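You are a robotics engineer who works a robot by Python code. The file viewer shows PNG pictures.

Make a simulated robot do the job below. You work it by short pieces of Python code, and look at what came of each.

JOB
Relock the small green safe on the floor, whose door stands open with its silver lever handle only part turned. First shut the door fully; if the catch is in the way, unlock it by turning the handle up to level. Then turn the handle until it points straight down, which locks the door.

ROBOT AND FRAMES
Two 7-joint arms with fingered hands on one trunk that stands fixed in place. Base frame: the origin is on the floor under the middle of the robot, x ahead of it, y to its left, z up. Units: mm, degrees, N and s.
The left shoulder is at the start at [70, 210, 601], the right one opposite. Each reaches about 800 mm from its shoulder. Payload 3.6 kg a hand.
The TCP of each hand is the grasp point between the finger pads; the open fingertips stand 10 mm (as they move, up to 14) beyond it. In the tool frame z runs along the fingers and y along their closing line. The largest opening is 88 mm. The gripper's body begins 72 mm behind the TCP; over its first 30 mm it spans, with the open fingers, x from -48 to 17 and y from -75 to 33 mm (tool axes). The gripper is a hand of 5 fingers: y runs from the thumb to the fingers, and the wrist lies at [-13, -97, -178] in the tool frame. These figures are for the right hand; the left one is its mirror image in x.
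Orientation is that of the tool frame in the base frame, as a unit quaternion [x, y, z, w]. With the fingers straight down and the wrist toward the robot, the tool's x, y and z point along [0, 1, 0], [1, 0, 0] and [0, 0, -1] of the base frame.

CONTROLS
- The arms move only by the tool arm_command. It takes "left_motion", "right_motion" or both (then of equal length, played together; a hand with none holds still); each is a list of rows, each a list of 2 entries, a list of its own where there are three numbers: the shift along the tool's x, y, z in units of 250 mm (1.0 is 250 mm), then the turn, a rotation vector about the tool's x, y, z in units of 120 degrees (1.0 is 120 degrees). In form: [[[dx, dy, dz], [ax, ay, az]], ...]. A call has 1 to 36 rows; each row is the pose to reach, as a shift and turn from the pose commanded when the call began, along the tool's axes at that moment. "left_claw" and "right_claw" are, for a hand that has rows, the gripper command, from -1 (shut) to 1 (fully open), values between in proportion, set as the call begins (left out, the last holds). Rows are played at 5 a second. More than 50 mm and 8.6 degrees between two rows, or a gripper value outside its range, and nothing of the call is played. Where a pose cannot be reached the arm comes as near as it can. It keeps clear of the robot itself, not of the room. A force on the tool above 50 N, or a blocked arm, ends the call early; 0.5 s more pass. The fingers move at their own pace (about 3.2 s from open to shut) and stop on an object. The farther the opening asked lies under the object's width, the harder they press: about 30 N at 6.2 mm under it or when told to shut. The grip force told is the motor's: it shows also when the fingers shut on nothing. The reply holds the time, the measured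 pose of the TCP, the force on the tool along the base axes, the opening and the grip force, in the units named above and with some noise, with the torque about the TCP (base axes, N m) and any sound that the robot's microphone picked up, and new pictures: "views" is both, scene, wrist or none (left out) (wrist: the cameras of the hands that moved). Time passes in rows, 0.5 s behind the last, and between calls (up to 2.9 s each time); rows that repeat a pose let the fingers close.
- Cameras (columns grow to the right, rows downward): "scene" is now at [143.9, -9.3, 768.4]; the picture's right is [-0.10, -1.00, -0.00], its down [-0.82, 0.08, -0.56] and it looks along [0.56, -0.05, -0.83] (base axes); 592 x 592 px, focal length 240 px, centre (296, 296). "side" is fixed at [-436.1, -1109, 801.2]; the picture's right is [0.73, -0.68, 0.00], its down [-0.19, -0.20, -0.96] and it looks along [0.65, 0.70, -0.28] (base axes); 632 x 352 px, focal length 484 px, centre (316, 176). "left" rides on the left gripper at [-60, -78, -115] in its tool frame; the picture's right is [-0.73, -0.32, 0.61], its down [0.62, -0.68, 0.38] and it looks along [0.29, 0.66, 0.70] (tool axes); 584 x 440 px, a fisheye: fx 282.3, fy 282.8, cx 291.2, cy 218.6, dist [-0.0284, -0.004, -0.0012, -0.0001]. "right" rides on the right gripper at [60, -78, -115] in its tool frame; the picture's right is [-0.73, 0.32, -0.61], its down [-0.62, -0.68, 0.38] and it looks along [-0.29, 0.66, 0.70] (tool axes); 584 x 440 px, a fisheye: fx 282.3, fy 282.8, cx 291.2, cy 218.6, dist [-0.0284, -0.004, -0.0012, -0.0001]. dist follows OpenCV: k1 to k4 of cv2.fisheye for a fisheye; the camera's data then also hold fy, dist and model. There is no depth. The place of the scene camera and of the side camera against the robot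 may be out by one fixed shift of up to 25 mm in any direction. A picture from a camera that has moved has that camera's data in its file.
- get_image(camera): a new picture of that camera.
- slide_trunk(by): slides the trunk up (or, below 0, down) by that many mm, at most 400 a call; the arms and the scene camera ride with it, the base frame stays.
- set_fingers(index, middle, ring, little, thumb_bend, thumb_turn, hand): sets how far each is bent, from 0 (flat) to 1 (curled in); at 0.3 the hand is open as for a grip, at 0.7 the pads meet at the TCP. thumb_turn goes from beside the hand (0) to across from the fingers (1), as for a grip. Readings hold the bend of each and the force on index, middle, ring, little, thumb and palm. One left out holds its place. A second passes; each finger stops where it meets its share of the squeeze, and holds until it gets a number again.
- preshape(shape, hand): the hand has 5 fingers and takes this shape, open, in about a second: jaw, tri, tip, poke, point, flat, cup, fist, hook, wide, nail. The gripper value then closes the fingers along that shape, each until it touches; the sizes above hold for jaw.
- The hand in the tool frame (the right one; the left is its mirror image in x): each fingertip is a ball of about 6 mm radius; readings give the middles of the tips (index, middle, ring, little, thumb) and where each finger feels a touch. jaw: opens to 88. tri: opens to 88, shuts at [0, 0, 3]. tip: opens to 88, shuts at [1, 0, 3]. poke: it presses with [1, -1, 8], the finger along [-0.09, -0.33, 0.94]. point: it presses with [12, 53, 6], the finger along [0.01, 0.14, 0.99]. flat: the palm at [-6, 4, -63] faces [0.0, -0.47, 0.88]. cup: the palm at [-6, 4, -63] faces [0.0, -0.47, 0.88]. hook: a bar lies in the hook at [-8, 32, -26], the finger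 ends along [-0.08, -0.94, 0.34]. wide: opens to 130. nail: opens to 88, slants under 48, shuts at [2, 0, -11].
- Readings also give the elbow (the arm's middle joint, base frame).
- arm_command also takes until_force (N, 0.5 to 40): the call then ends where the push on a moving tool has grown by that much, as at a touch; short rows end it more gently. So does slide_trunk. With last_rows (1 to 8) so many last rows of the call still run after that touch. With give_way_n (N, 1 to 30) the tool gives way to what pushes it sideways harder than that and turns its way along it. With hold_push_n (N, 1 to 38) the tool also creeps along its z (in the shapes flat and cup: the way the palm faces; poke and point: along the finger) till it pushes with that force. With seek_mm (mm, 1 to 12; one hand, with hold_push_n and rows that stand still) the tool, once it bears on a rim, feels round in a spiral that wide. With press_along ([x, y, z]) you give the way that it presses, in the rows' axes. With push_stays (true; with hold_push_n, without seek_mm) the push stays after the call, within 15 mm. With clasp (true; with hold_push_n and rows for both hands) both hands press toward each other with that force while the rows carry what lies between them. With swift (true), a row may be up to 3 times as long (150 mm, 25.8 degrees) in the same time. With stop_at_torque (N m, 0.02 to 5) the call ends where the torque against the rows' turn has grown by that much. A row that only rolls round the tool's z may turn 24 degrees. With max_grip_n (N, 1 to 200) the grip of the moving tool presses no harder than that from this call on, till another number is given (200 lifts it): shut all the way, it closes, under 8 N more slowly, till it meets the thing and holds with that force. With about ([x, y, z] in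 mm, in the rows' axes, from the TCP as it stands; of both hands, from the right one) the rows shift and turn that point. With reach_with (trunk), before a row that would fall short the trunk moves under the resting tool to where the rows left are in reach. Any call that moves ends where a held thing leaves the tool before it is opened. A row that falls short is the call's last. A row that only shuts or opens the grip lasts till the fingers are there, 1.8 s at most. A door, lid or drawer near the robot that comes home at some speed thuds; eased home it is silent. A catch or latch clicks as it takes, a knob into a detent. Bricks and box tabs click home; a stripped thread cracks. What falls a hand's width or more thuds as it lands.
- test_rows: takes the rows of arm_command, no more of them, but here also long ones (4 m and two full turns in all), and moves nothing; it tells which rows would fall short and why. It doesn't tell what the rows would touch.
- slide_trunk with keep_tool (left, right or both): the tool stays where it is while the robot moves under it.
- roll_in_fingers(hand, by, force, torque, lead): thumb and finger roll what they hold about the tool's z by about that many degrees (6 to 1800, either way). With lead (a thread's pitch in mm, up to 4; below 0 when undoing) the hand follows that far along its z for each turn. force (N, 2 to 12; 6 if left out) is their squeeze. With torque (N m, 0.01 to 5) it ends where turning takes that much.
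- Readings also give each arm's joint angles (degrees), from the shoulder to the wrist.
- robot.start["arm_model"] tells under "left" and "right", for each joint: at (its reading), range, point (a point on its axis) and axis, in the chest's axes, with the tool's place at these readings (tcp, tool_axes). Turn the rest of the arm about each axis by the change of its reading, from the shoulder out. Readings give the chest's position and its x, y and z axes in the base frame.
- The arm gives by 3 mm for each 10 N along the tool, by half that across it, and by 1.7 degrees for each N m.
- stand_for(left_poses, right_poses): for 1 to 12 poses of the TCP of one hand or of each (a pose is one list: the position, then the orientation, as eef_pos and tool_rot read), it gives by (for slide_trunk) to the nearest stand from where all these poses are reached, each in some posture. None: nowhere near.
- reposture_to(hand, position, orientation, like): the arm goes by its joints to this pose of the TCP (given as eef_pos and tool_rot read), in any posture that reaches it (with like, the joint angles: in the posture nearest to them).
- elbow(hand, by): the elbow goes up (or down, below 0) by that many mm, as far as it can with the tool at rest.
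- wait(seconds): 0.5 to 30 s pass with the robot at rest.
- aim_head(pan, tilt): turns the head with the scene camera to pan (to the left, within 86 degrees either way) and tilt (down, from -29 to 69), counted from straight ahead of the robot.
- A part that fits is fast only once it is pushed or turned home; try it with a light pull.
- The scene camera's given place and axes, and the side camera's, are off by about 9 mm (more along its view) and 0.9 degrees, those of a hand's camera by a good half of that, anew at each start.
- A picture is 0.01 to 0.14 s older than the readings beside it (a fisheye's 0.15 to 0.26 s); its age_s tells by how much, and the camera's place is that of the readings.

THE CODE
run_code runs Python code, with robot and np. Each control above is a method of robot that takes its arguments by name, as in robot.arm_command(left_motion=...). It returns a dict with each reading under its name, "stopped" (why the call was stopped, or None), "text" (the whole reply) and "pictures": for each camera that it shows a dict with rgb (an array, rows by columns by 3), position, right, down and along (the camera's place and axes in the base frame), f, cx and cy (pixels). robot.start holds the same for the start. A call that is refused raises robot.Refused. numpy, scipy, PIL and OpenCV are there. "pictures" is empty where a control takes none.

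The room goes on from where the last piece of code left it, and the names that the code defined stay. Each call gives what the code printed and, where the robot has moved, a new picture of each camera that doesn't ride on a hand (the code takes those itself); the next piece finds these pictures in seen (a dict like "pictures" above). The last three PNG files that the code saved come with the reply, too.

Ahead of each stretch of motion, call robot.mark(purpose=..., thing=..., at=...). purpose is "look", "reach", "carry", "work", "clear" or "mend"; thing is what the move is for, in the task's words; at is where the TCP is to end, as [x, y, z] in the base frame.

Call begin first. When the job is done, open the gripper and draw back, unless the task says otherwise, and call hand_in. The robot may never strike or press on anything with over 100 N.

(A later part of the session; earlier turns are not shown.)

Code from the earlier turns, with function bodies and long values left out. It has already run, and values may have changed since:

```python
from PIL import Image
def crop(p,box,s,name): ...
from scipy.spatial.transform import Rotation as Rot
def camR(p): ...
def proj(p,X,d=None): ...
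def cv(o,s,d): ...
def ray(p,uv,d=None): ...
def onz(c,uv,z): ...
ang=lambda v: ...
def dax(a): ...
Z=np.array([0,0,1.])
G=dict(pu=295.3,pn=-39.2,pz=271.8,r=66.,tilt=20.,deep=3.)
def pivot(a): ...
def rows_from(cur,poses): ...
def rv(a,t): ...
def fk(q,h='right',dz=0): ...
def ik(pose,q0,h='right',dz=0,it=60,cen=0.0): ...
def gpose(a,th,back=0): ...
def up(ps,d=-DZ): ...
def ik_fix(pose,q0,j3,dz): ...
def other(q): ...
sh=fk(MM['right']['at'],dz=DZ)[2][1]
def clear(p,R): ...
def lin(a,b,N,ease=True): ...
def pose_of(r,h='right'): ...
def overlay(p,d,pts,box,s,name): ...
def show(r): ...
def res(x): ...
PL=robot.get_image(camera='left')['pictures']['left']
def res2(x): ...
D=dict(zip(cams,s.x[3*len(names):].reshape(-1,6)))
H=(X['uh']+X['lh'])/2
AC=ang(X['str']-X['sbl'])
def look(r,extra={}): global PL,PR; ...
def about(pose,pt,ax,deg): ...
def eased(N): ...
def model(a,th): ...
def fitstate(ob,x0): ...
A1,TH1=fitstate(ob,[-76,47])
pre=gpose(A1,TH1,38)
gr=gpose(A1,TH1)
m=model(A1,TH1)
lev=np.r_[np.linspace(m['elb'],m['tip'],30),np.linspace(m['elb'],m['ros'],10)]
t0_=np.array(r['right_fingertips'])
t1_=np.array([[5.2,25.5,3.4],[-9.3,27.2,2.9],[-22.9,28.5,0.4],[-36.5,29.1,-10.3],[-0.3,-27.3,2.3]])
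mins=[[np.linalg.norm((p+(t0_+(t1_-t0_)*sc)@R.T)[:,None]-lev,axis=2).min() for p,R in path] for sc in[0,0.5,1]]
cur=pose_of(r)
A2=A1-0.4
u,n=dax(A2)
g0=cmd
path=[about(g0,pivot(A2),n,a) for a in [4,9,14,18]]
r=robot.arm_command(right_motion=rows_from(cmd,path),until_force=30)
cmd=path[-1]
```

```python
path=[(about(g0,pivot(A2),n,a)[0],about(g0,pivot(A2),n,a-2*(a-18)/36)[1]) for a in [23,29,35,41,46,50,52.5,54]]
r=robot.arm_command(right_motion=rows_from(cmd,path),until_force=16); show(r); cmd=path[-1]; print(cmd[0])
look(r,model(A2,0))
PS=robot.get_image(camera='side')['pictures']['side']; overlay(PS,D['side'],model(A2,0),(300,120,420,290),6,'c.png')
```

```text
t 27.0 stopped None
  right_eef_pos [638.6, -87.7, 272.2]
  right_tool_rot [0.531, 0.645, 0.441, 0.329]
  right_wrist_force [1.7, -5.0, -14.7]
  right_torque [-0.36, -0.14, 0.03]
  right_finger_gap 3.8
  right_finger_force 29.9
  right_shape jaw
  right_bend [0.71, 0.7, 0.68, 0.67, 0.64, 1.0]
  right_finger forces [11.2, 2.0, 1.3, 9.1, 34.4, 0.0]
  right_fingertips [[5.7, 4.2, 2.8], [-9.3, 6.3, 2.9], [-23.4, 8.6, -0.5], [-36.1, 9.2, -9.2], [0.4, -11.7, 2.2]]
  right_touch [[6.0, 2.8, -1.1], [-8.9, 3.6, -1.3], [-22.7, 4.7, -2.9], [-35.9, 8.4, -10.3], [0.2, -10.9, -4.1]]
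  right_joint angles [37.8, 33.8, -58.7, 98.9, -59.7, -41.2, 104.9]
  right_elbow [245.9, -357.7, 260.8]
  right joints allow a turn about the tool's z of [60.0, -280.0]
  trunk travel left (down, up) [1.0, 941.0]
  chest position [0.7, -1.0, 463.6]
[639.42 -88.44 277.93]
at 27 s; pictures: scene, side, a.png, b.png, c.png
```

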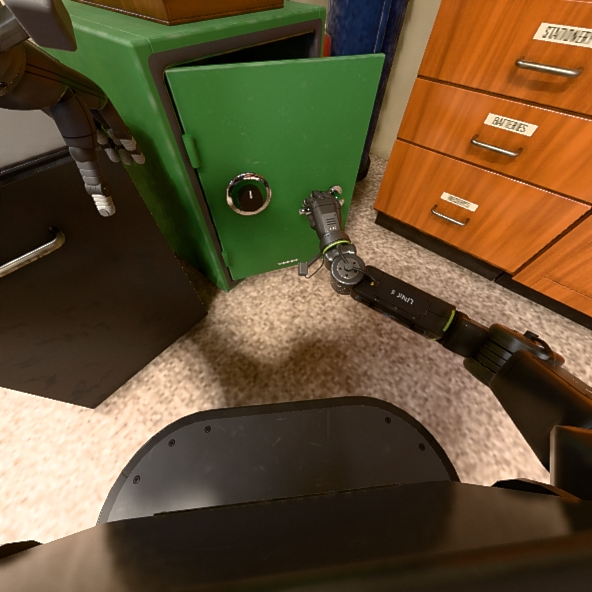

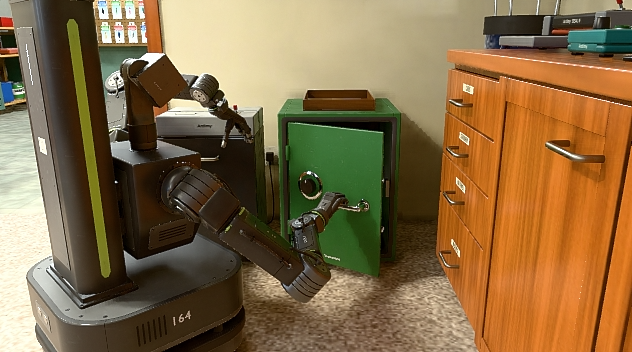

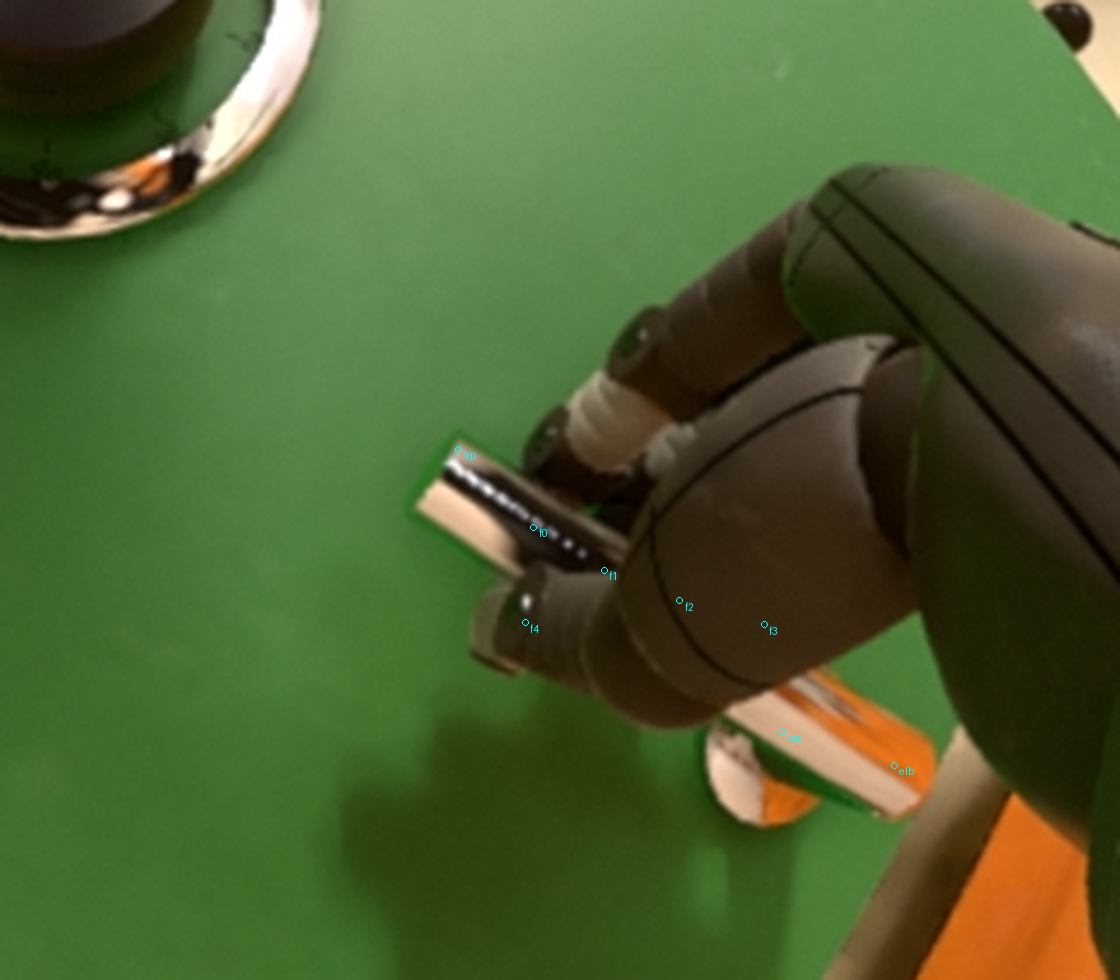

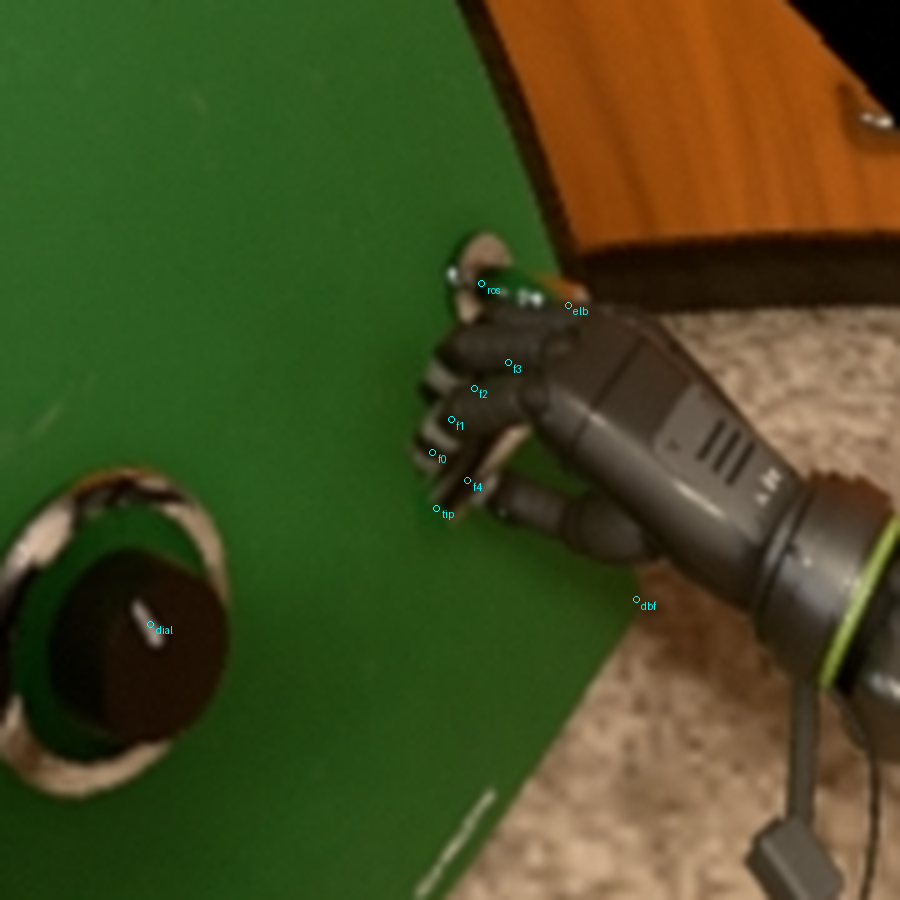

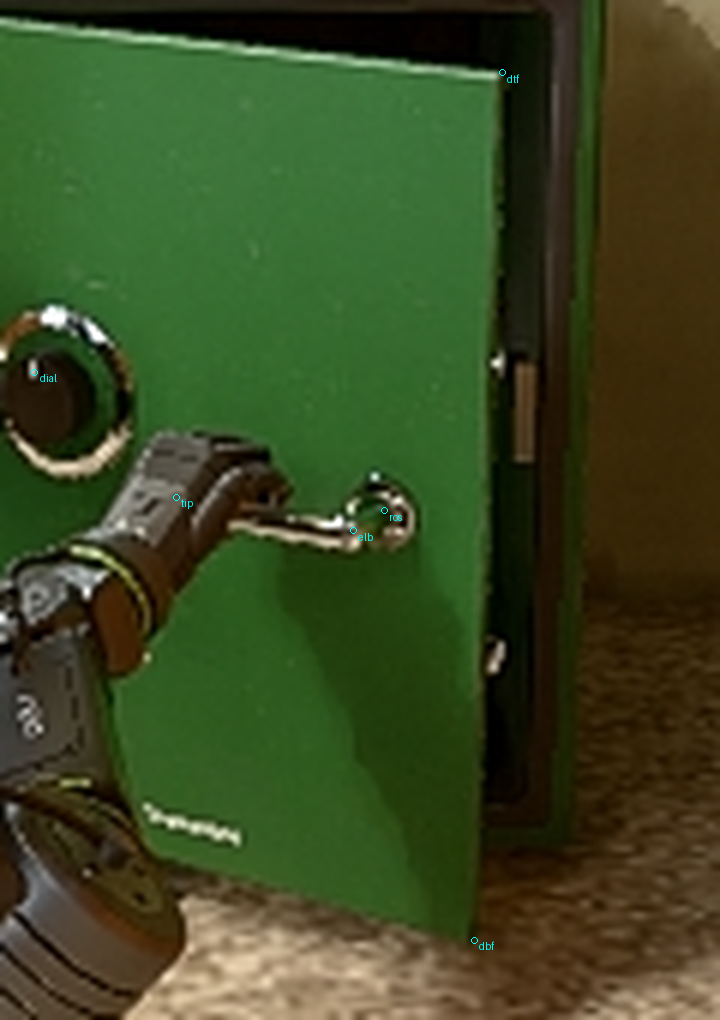

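```python
def hp(ap,ao,d):
    p=(about(g0,pivot(A2),n,ap)[0],about(g0,pivot(A2),n,ao)[1]); return about(p,H,Z,d)
tot=AC-(A2-0.5)
ds=eased(13)*(tot-3.5)
aps=[55.5,56.3,56.3,55,53,51.5,50.3,49.5,49.5,49.5,49.5,49.5,49.5]
path=[hp(a,min(52,a-0.5),d) for a,d in zip(aps,ds)]
last=[hp(49.5,49,tot-3.5+d) for d in np.arange(1,11)*0.65]
t=robot.test_rows(right_motion=rows_from(cmd,path+last))['text']; print(tot,t[:250])
assert t.startswith('every')
robot.mark(purpose='work',thing='safe door',at=list(map(float,hp(49.5,49,tot)[0])))
r=robot.arm_command(right_motion=rows_from(cmd,path[:-3])); show(r); cmd=path[-4]; print(cmd[0])
if not r['stopped']:
    r=robot.arm_command(right_motion=rows_from(cmd,path[-3:]+last),until_force=7); show(r)
print(hp(49.5,49,tot)[0])
look(r,model(AC,0))
PS=robot.get_image(camera='side')['pictures']['side']; overlay(PS,D['side'],model(AC,0),(270,100,420,280),6,'c.png')
```

```text
31.602162118760752 every row is in reach
right fingertips at the last pose, as now bent (base frame): [[756.0, -28.0, 274.0], [768.0, -38.0, 276.0], [777.0, -48.0, 280.0], [781.0, -64.0, 285.0], [756.0, -37.0, 260.0]]
t 30.3 stopped None
  right_eef_pos [722.5, -59.9, 269.1]
  right_tool_rot [0.381, 0.74, 0.491, 0.255]
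  right_wrist_force [-0.7, -0.3, -15.7]
  right_torque [0.03, -0.18, 0.04]
  right_finger_gap 5.1
  right_finger_force 29.8
  right_shape jaw
  right_bend [0.72, 0.73, 0.71, 0.69, 0.66, 1.0]
  right_finger forces [12.2, 0.5, 0.1, 5.3, 30.9, 0.0]
  right_fingertips [[4.5, 1.3, 0.9], [-9.3, 1.0, -0.5], [-22.0, 3.0, -2.2], [-36.4, 7.8, -10.5], [0.2, -6.8, 1.1]]
  right_touch [[5.7, 0.3, -3.7], [-8.4, 0.5, -5.9], None, [-36.1, 5.8, -12.3], [1.2, -7.8, -10.0]]
  right_joint angles [37.6, 8.4, -19.2, 64.0, -53.2, 22.8, 75.5]
  right_elbow [278.9, -245.5, 241.6]
  right joints allow a turn about the tool's z of [90.0, -260.0]
  trunk travel left (down, up) [1.0, 941.0]
  chest position [0.8, -0.7, 463.2]
[722.25 -61.82 271.72]
t 33.8 stopped stopped in row 13 (right hand): the force on the tool changed by as much as was asked; the commanded pose now lies on the row's line, as far along as the tool got
  right_eef_pos [753.3, -36.7, 270.5]
  right_tool_rot [0.308, 0.771, 0.518, 0.205]
  right_wrist_force [2.1, -1.5, -16.8]
  right_torque [0.12, -0.12, 0.06]
  right_finger_gap 5.1
  right_finger_force 30.3
  right_shape jaw
  right_bend [0.72, 0.73, 0.72, 0.7, 0.66, 1.0]
  right_finger forces [8.3, 0.0, 0.2, 3.7, 33.0, 0.0]
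  right_fingertips [[5.2, -0.3, 1.9], [-9.3, 1.0, -0.5], [-22.8, -0.5, -1.9], [-36.1, 7.0, -10.8], [0.4, -6.0, 0.2]]
  right_touch [[6.9, 5.9, -11.7], None, None, [-37.4, 5.0, -13.5], [1.3, -7.1, -8.9]]
  right_joint angles [54.8, 2.3, -16.0, 30.4, -47.6, 45.1, 65.3]
  right_elbow [338.5, -215.9, 309.1]
  right joints allow a turn about the tool's z of [180.0, 0.0]
  trunk travel left (down, up) [0.0, 940.0]
  chest position [2.8, -0.1, 463.8]
  stopped in row 13 (right hand) the force on the tool changed by as much as was asked; the commanded pose now lies on the row's line, as far along as the tool got
[749.67 -43.58 271.72]
at 34 s; pictures: scene, side, a.png, b.png, c.png
```

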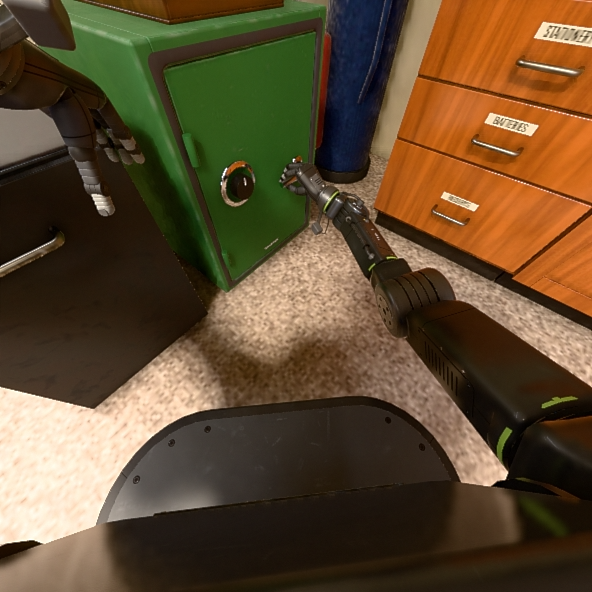

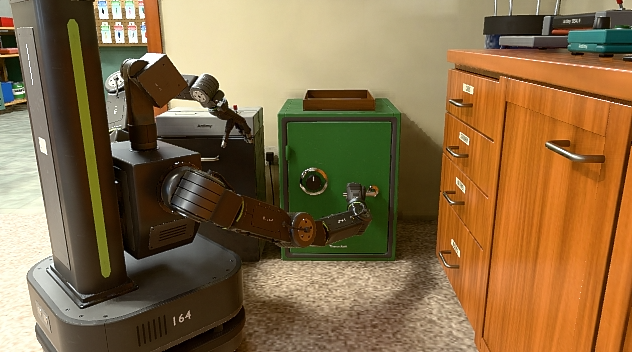

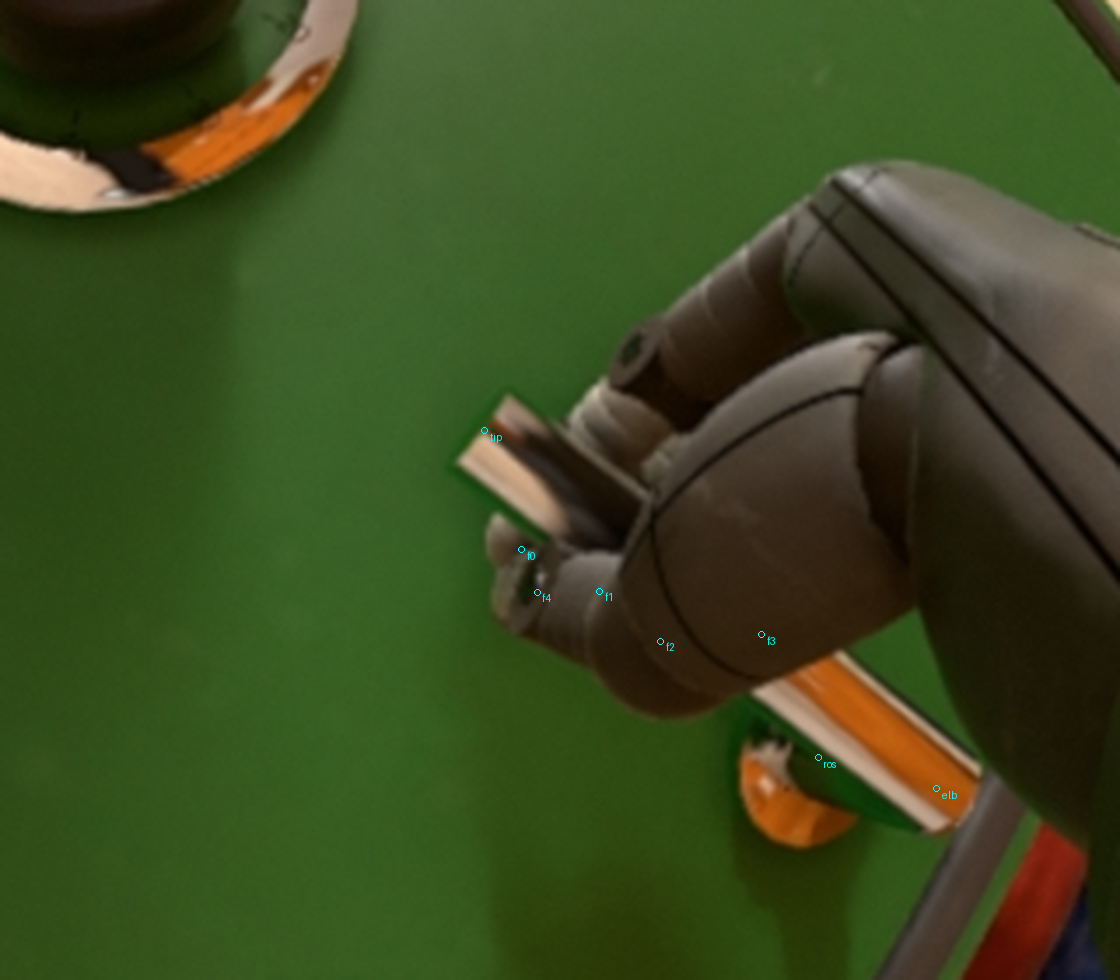

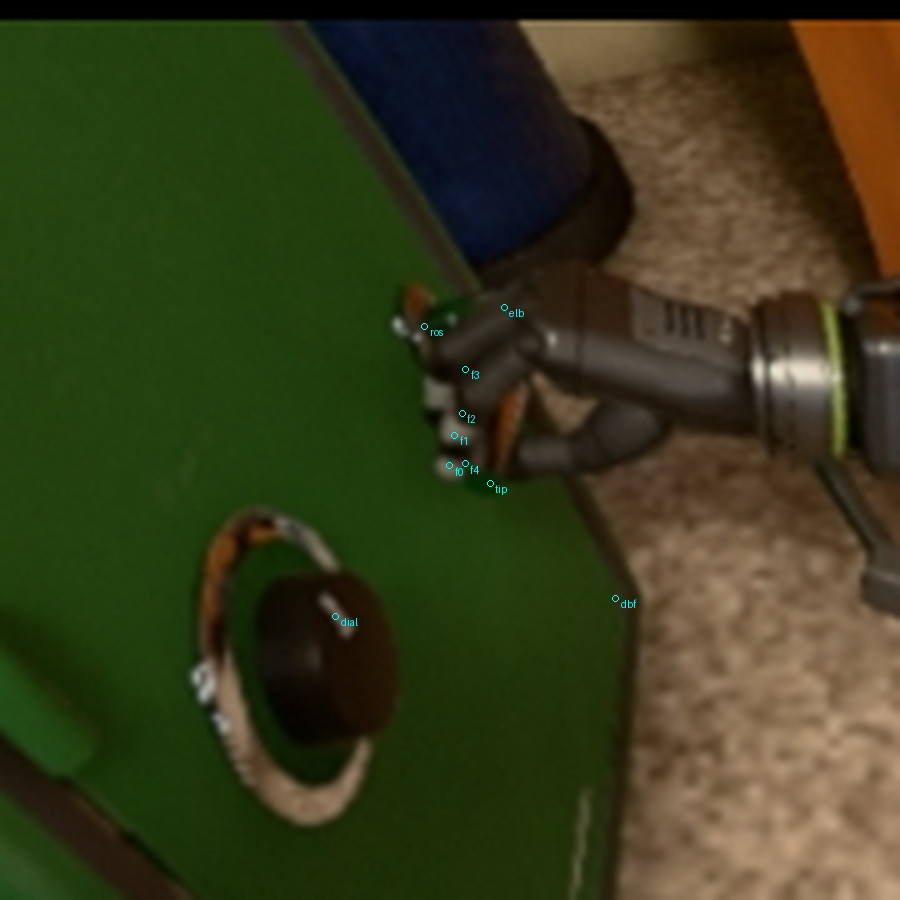

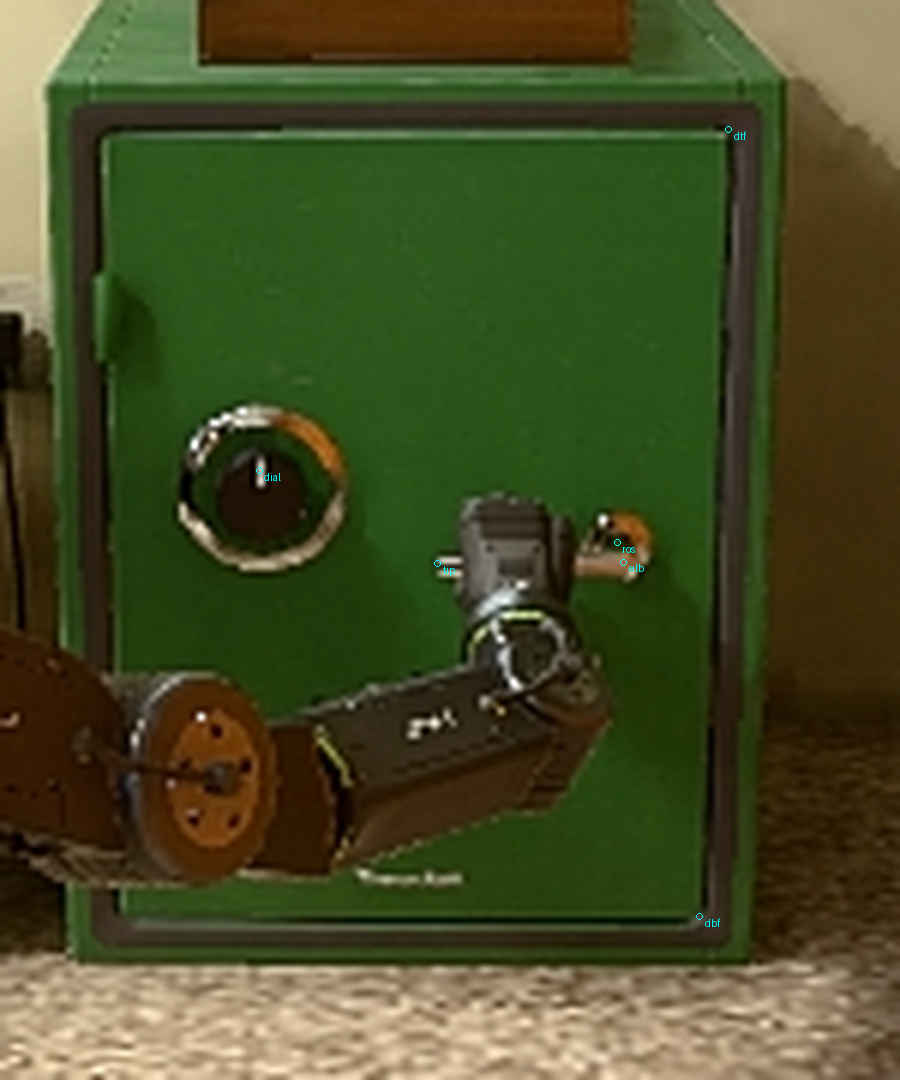

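```python
PC=robot.get_image(camera='scene')['pictures']['scene']
pts={}
for dlt in[-2,0,2]:
    mm=model(AC+dlt,0); pts[f'{dlt}']=mm['dtf']; pts[f'{dlt} ']=mm['dbf']
overlay(PC,D['scene'],pts,(270,0,340,70),14,'a.png')
overlay(PC,D['scene'],pts,(270,190,340,260),14,'b.png')
overlay(PL,D['left'],pts,(250,0,500,280),4,'c.png')
```

```text
at 34 s; pictures: a.png, b.png, c.png
```

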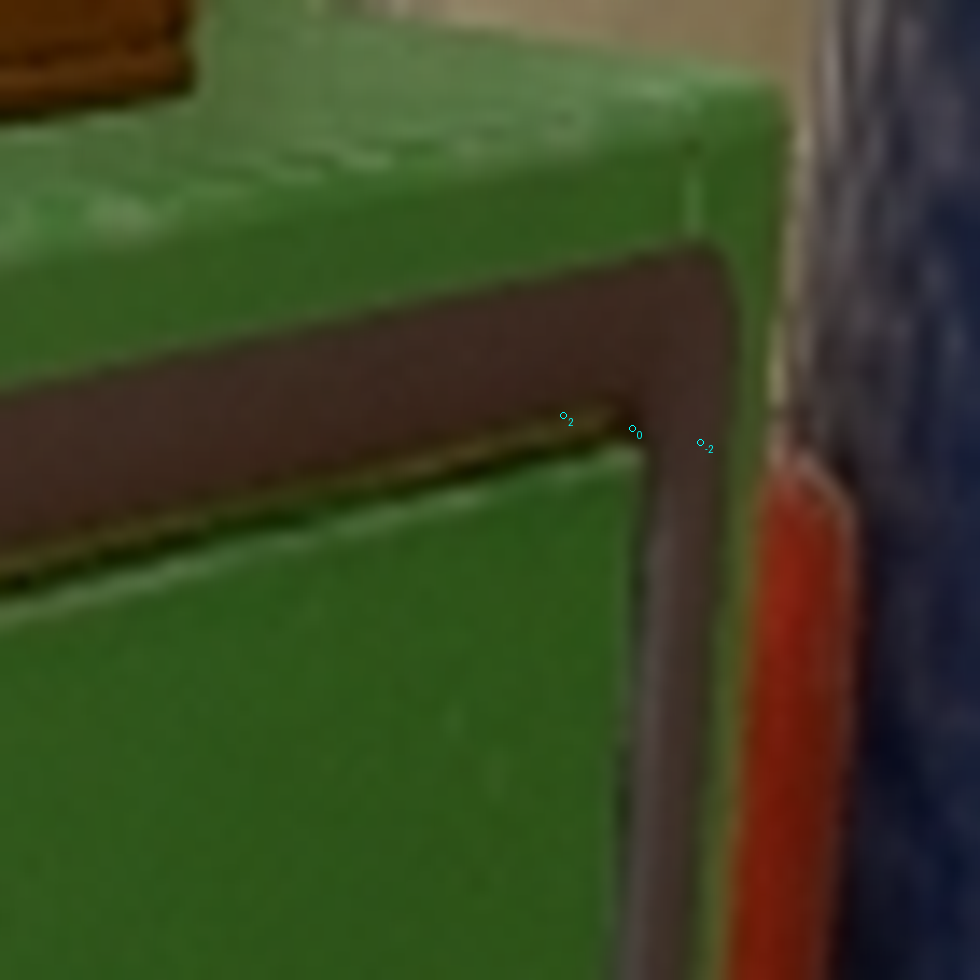

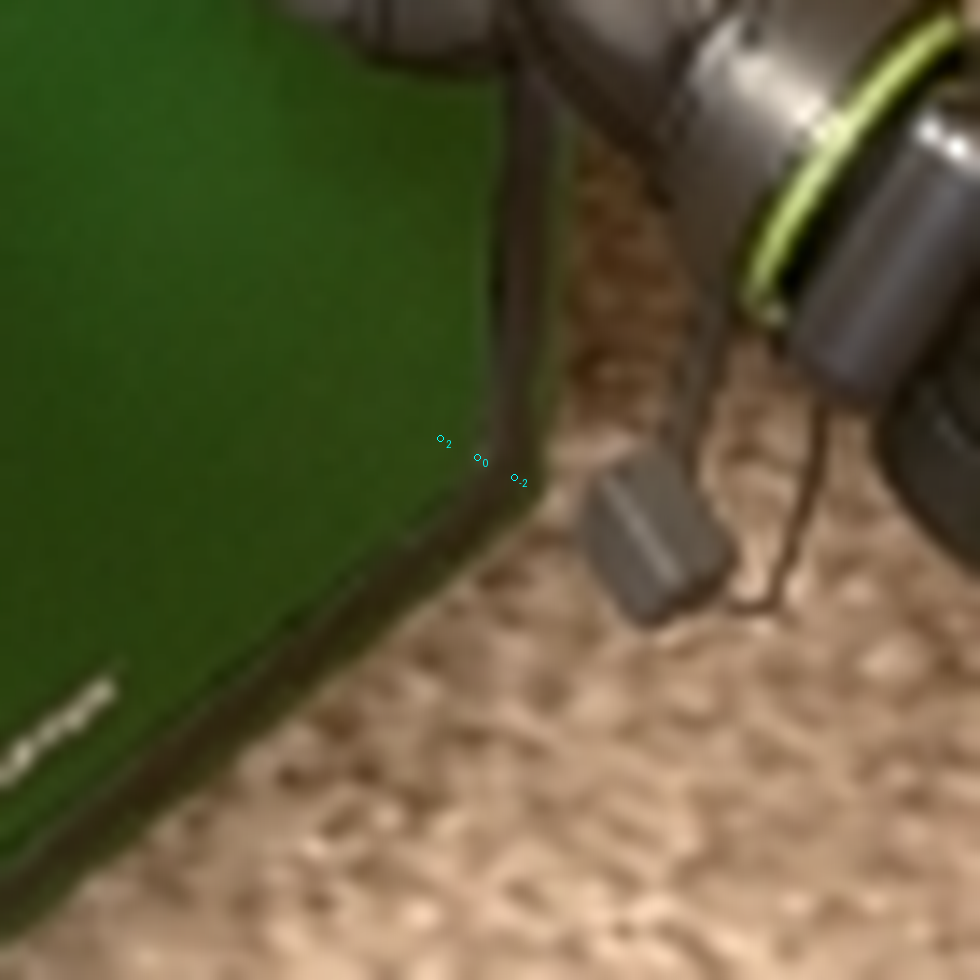

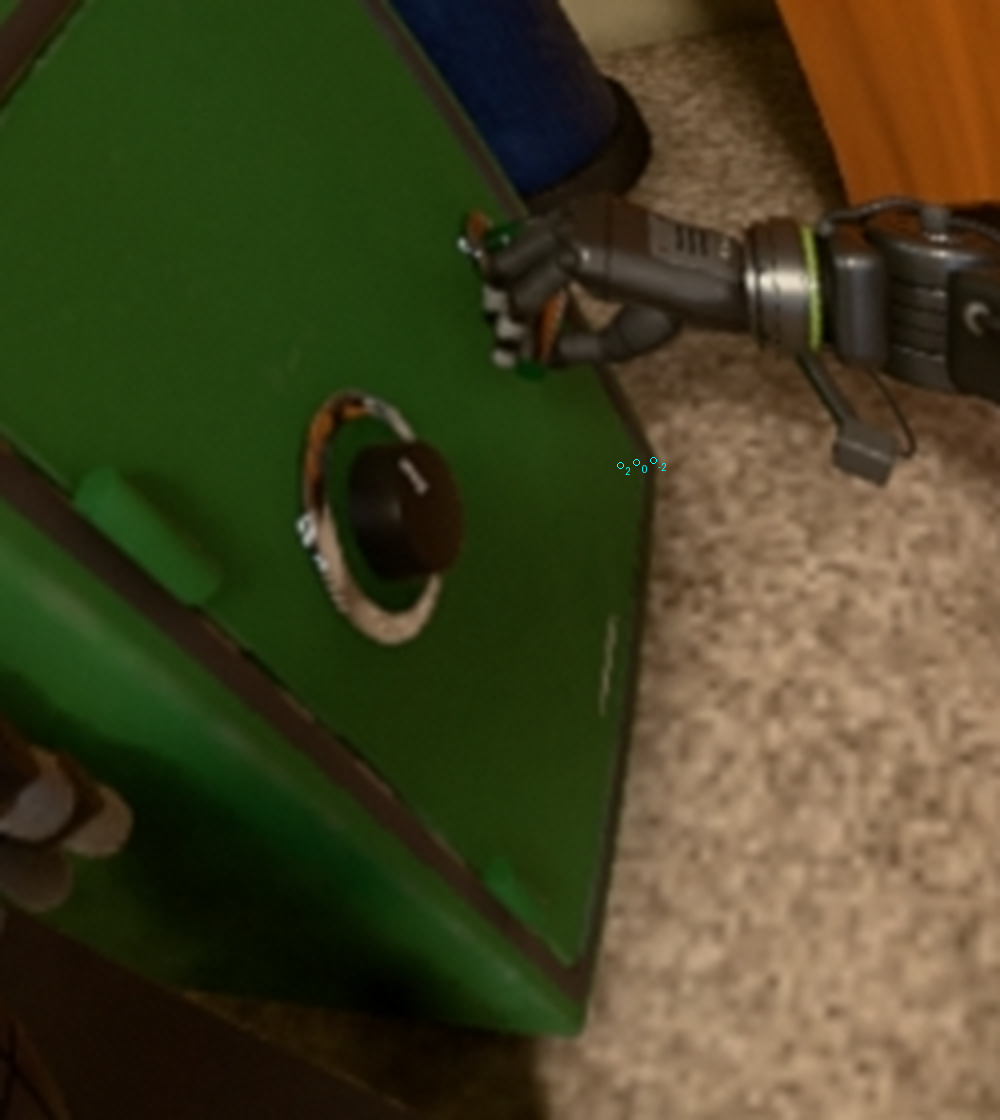

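```python
cur=pose_of(r)
uc,nc=dax(AC)
def fpose(th,tilt,yaw,rr,c,lift=0,dn=0,tho=None):
    t=np.radians(th); l=-uc*np.cos(t)-Z*np.sin(t); y0=np.cross(nc,l)
    to=t if tho is None else np.radians(tho); lo_=-uc*np.cos(to)-Z*np.sin(to); yo=np.cross(nc,lo_)
    ti=np.radians(tilt); z=nc*np.cos(ti)-yo*np.sin(ti); R=np.array([lo_,np.cross(z,lo_),z]).T
    R=rv(yo,np.radians(yaw))@R
    return pivot(AC)+l*rr+y0*lift+nc*dn-R@np.array(c,float),R
print(cur[1].T@(pivot(AC)-uc*80-cur[0]), np.degrees(Rot.from_matrix(cur[1].T@fpose(0,23,0,80,[0,0,0])[1]).as_rotvec()))
c=[-8,62,-14]
for tend,yend in[(55,8),(58,5),(60,8)]:
    poses=[fpose(0,42,0,76,[-8,12,22])]+[fpose(th,45+(tend-45)*th/100,yend*th/100,76,c) for th in range(0,101,10)]+[fpose(85,tend,yend,76,c,dn=-40),fpose(85,tend,yend,76,c,dn=-130)]
    print(np.round([np.linalg.norm(p+R@[-13,-97,-178]-sh) for p,R in poses]),robot.test_rows(right_motion=rows_from(cur,poses))['text'][:250])
```

```text
[ -0.62  -3.1  -19.44] [ 0.72 -1.27  0.34]
[538. 548. 553. 558. 563. 568. 573. 577. 582. 586. 591. 595. 560. 513.] every row is in reach
right fingertips at the last pose, as now bent (base frame): [[703.0, -262.0, 192.0], [704.0, -260.0, 206.0], [705.0, -260.0, 220.0], [701.0, -251.0, 233.0], [702.0, -267.0, 197.0]]
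[538. 548. 552. 556. 559. 563. 567. 572. 577. 582. 588. 595. 556. 509.] every row is in reach
right fingertips at the last pose, as now bent (base frame): [[700.0, -262.0, 190.0], [700.0, -260.0, 204.0], [701.0, -261.0, 218.0], [696.0, -252.0, 232.0], [699.0, -267.0, 195.0]]
[538. 548. 552. 556. 559. 563. 566. 569. 573. 577. 581. 587. 548. 500.] every row is in reach
right fingertips at the last pose, as now bent (base frame): [[698.0, -262.0, 193.0], [699.0, -260.0, 207.0], [700.0, -260.0, 221.0], [696.0, -250.0, 234.0], [696.0, -267.0, 198.0]]
at 34 s; pictures: scene, side
```

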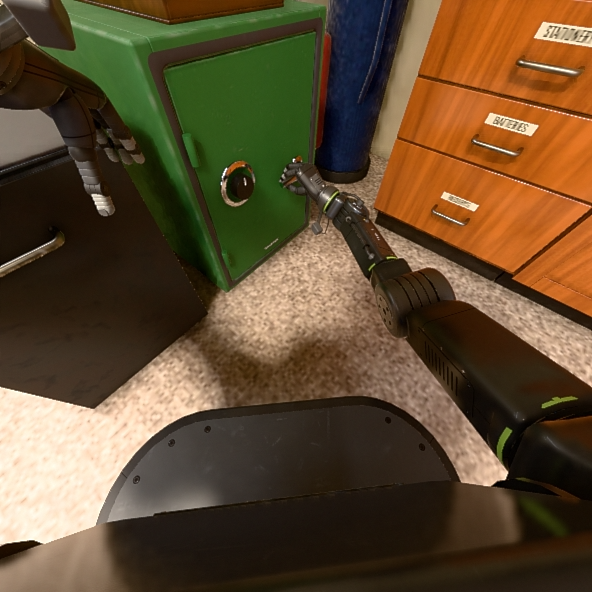

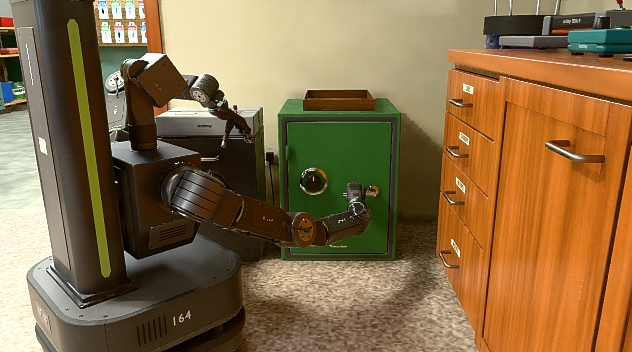

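```python
cmd=(cur[0]+[0,0,1.3],cur[1])
over=fpose(0,43,0,76,[-8,12,23])
robot.mark(purpose='reach',thing='silver lever handle',at=list(map(float,over[0])))
path=[cmd]*5+[fpose(0,ti,0,rr,cc) for ti,rr,cc in[(24,80,[-1,-2,-16]),(27,79,[-2,-1,-8]),(31,78,[-4,0,2]),(36,77,[-6,3,12]),(40,76,[-7,8,19]),(43,76,[-8,12,23])]]
r=robot.arm_command(right_motion=rows_from(cmd,path),right_claw=0.15); show(r); cmd=path[-1]; print(cmd[0])
if not r['stopped'] and max(r['right_finger forces'])<1:
    r=robot.preshape(shape='flat',hand='right'); show(r)
look(r,model(AC,0))
PS=robot.get_image(camera='side')['pictures']['side']; overlay(PS,D['side'],model(AC,0),(270,100,420,280),6,'c.png')
```

```text
t 38.5 stopped None
  right_eef_pos [718.5, -67.4, 280.4]
  right_tool_rot [0.35, 0.85, 0.364, 0.151]
  right_wrist_force [0.4, 0.6, 0.0]
  right_torque [-0.04, 0.01, 0.01]
  right_finger_gap 50.3
  right_finger_force 0.1
  right_shape jaw
  right_bend [0.47, 0.47, 0.47, 0.47, 0.47, 1.0]
  right_finger forces [0.0, 0.0, 0.0, 0.0, 0.0, 0.1]
  right_fingertips [[4.6, 30.2, 3.9], [-8.9, 31.0, 3.0], [-22.9, 32.3, 0.2], [-34.5, 33.1, -10.3], [-0.4, -31.9, 2.2]]
  right_joint angles [57.5, 26.9, -52.9, 65.5, -68.0, 21.0, 122.8]
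  right_elbow [318.7, -328.2, 325.6]
  right joints allow a turn about the tool's z of [0.0, -50.0]
  trunk travel left (down, up) [0.0, 940.0]
  chest position [0.4, 0.7, 464.0]
[720.14 -66.   281.91]
t 39.5 stopped None
  right_eef_pos [719.0, -67.4, 280.5]
  right_tool_rot [0.35, 0.85, 0.364, 0.151]
  right_wrist_force [0.1, 0.4, -0.3]
  right_torque [0.0, -0.01, 0.01]
  right_finger_gap 80.5
  right_finger_force 0.0
  right_shape flat
  right_bend [0.04, 0.05, 0.05, 0.09, 0.34, 0.23]
  right_finger forces [0.1, 0.0, 0.1, 0.0, 0.0, 0.0]
  right_fingertips [[10.2, 77.7, -16.6], [-8.8, 83.5, -10.9], [-26.5, 77.9, -16.0], [-46.1, 60.3, -27.2], [39.5, 44.1, -38.0]]
  right_joint angles [57.6, 26.7, -52.8, 65.3, -67.8, 21.2, 122.6]
  right_elbow [318.7, -328.2, 325.6]
  trunk travel left (down, up) [0.0, 940.0]
  chest position [0.4, 0.7, 464.0]
at 39 s; pictures: scene, side, a.png, b.png, c.png
```

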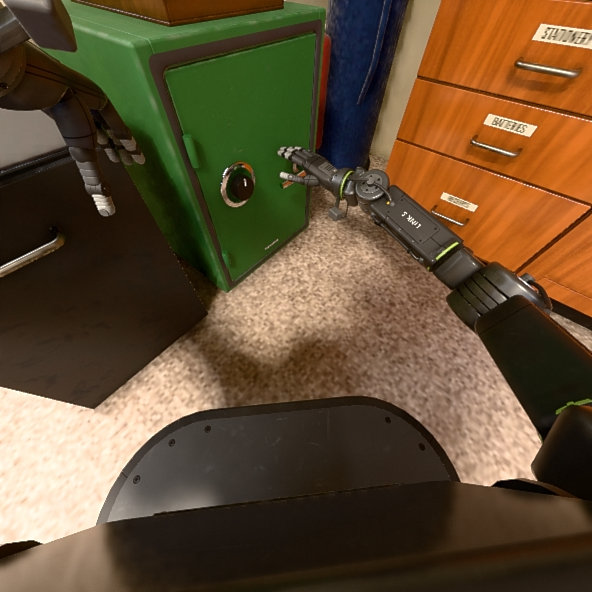

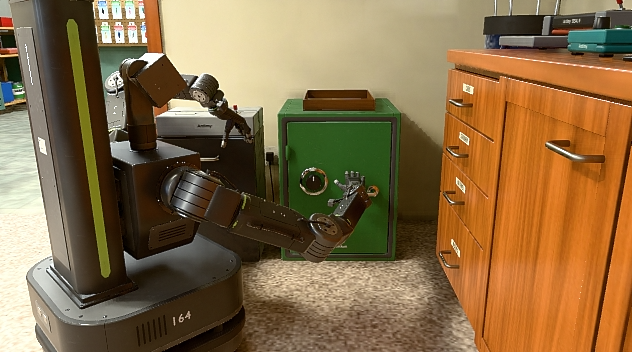

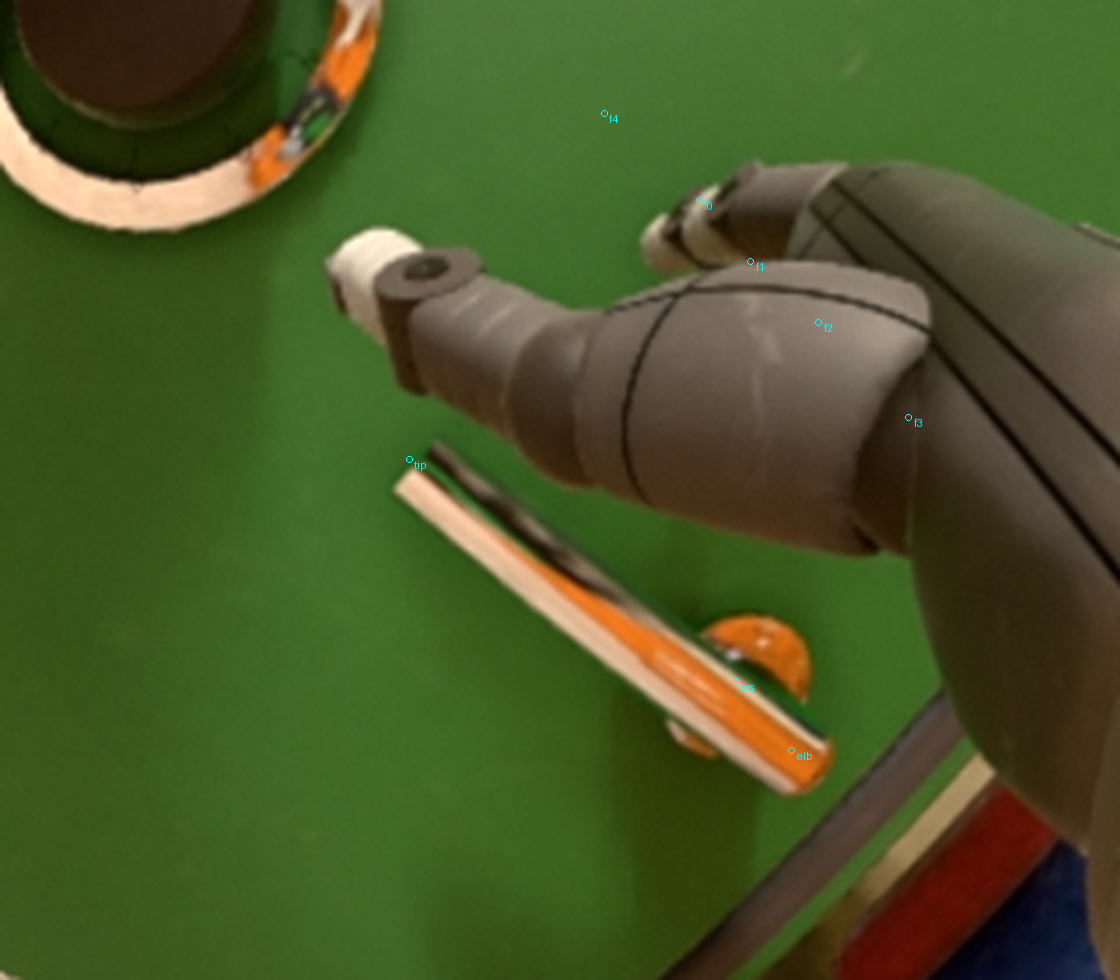

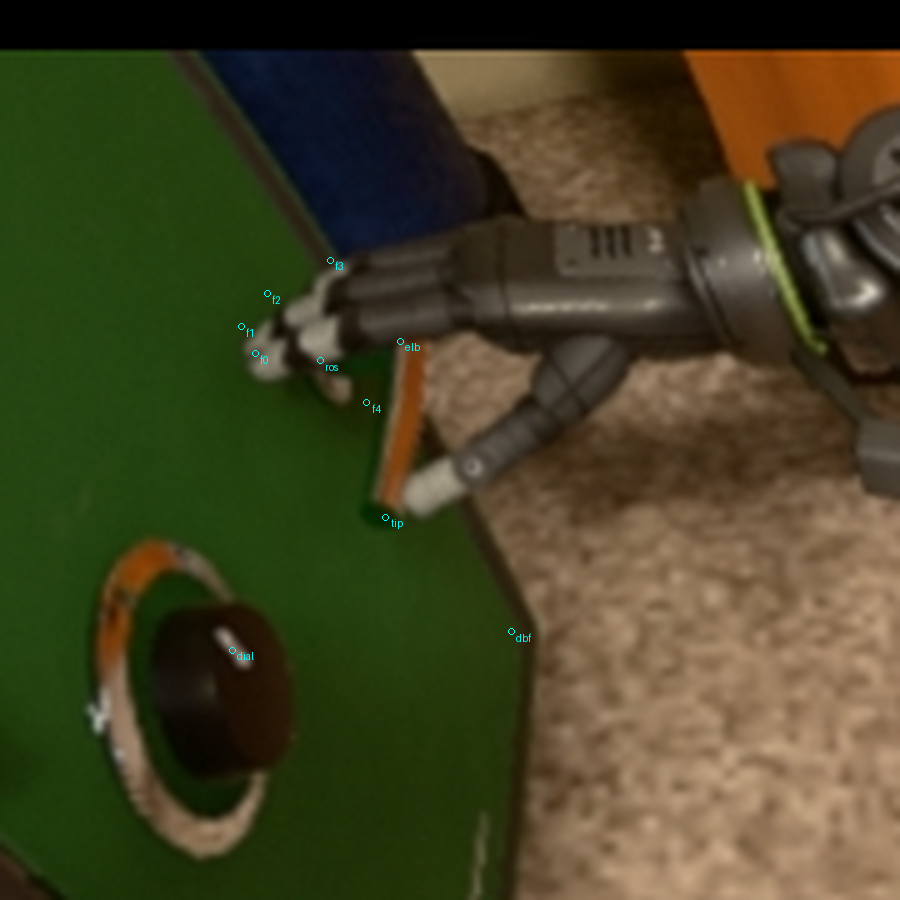

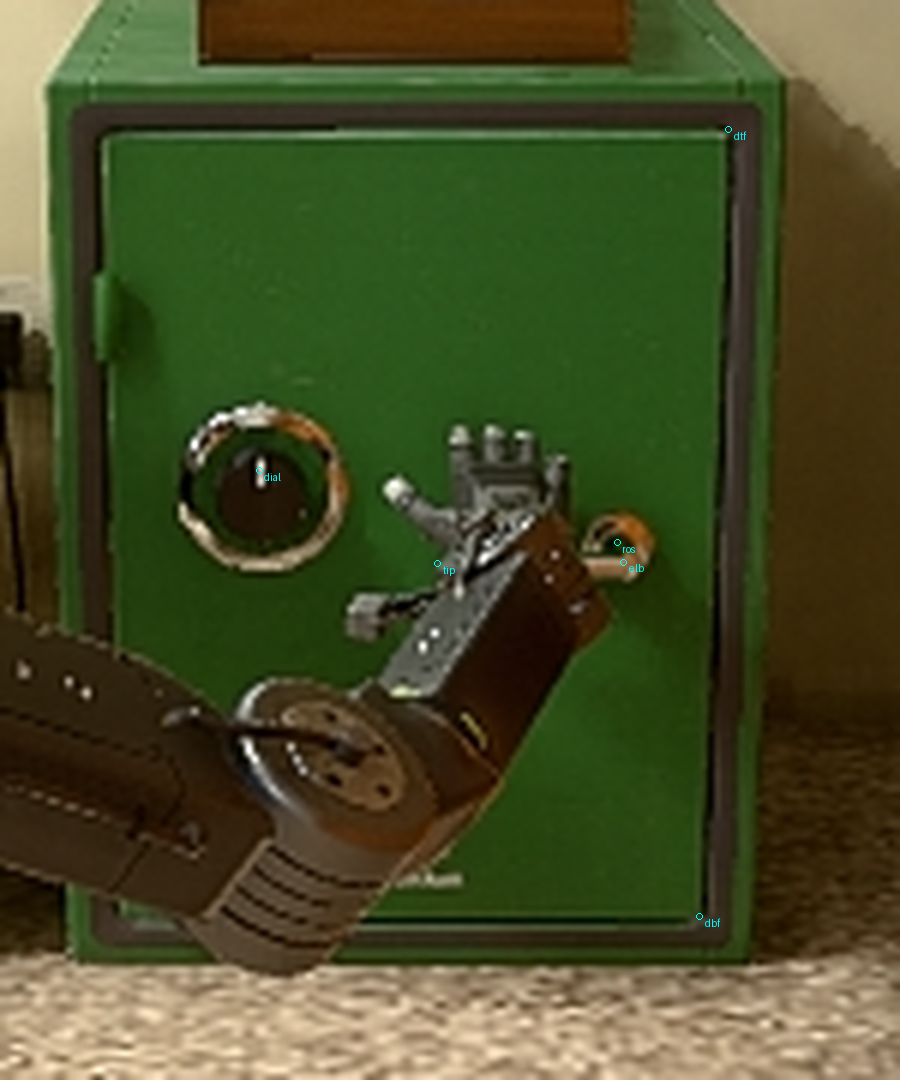

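```python
rr=robot.get_image(camera='scene'); PC2=rr['pictures']['scene']; print({k:v for k,v in rr.items() if k not in('pictures','text')})
a=np.hstack([PC['rgb'][0:140,270:340],PC2['rgb'][0:140,270:340]]); Image.fromarray(a).resize((140*8,140*8),Image.LANCZOS).save('c.png')
look(rr if 'right_fingertips' in rr else r,model(AC,0))
```

```text
{'stopped': None, 'taken': ''}
at 39 s; pictures: c.png, a.png, b.png
```

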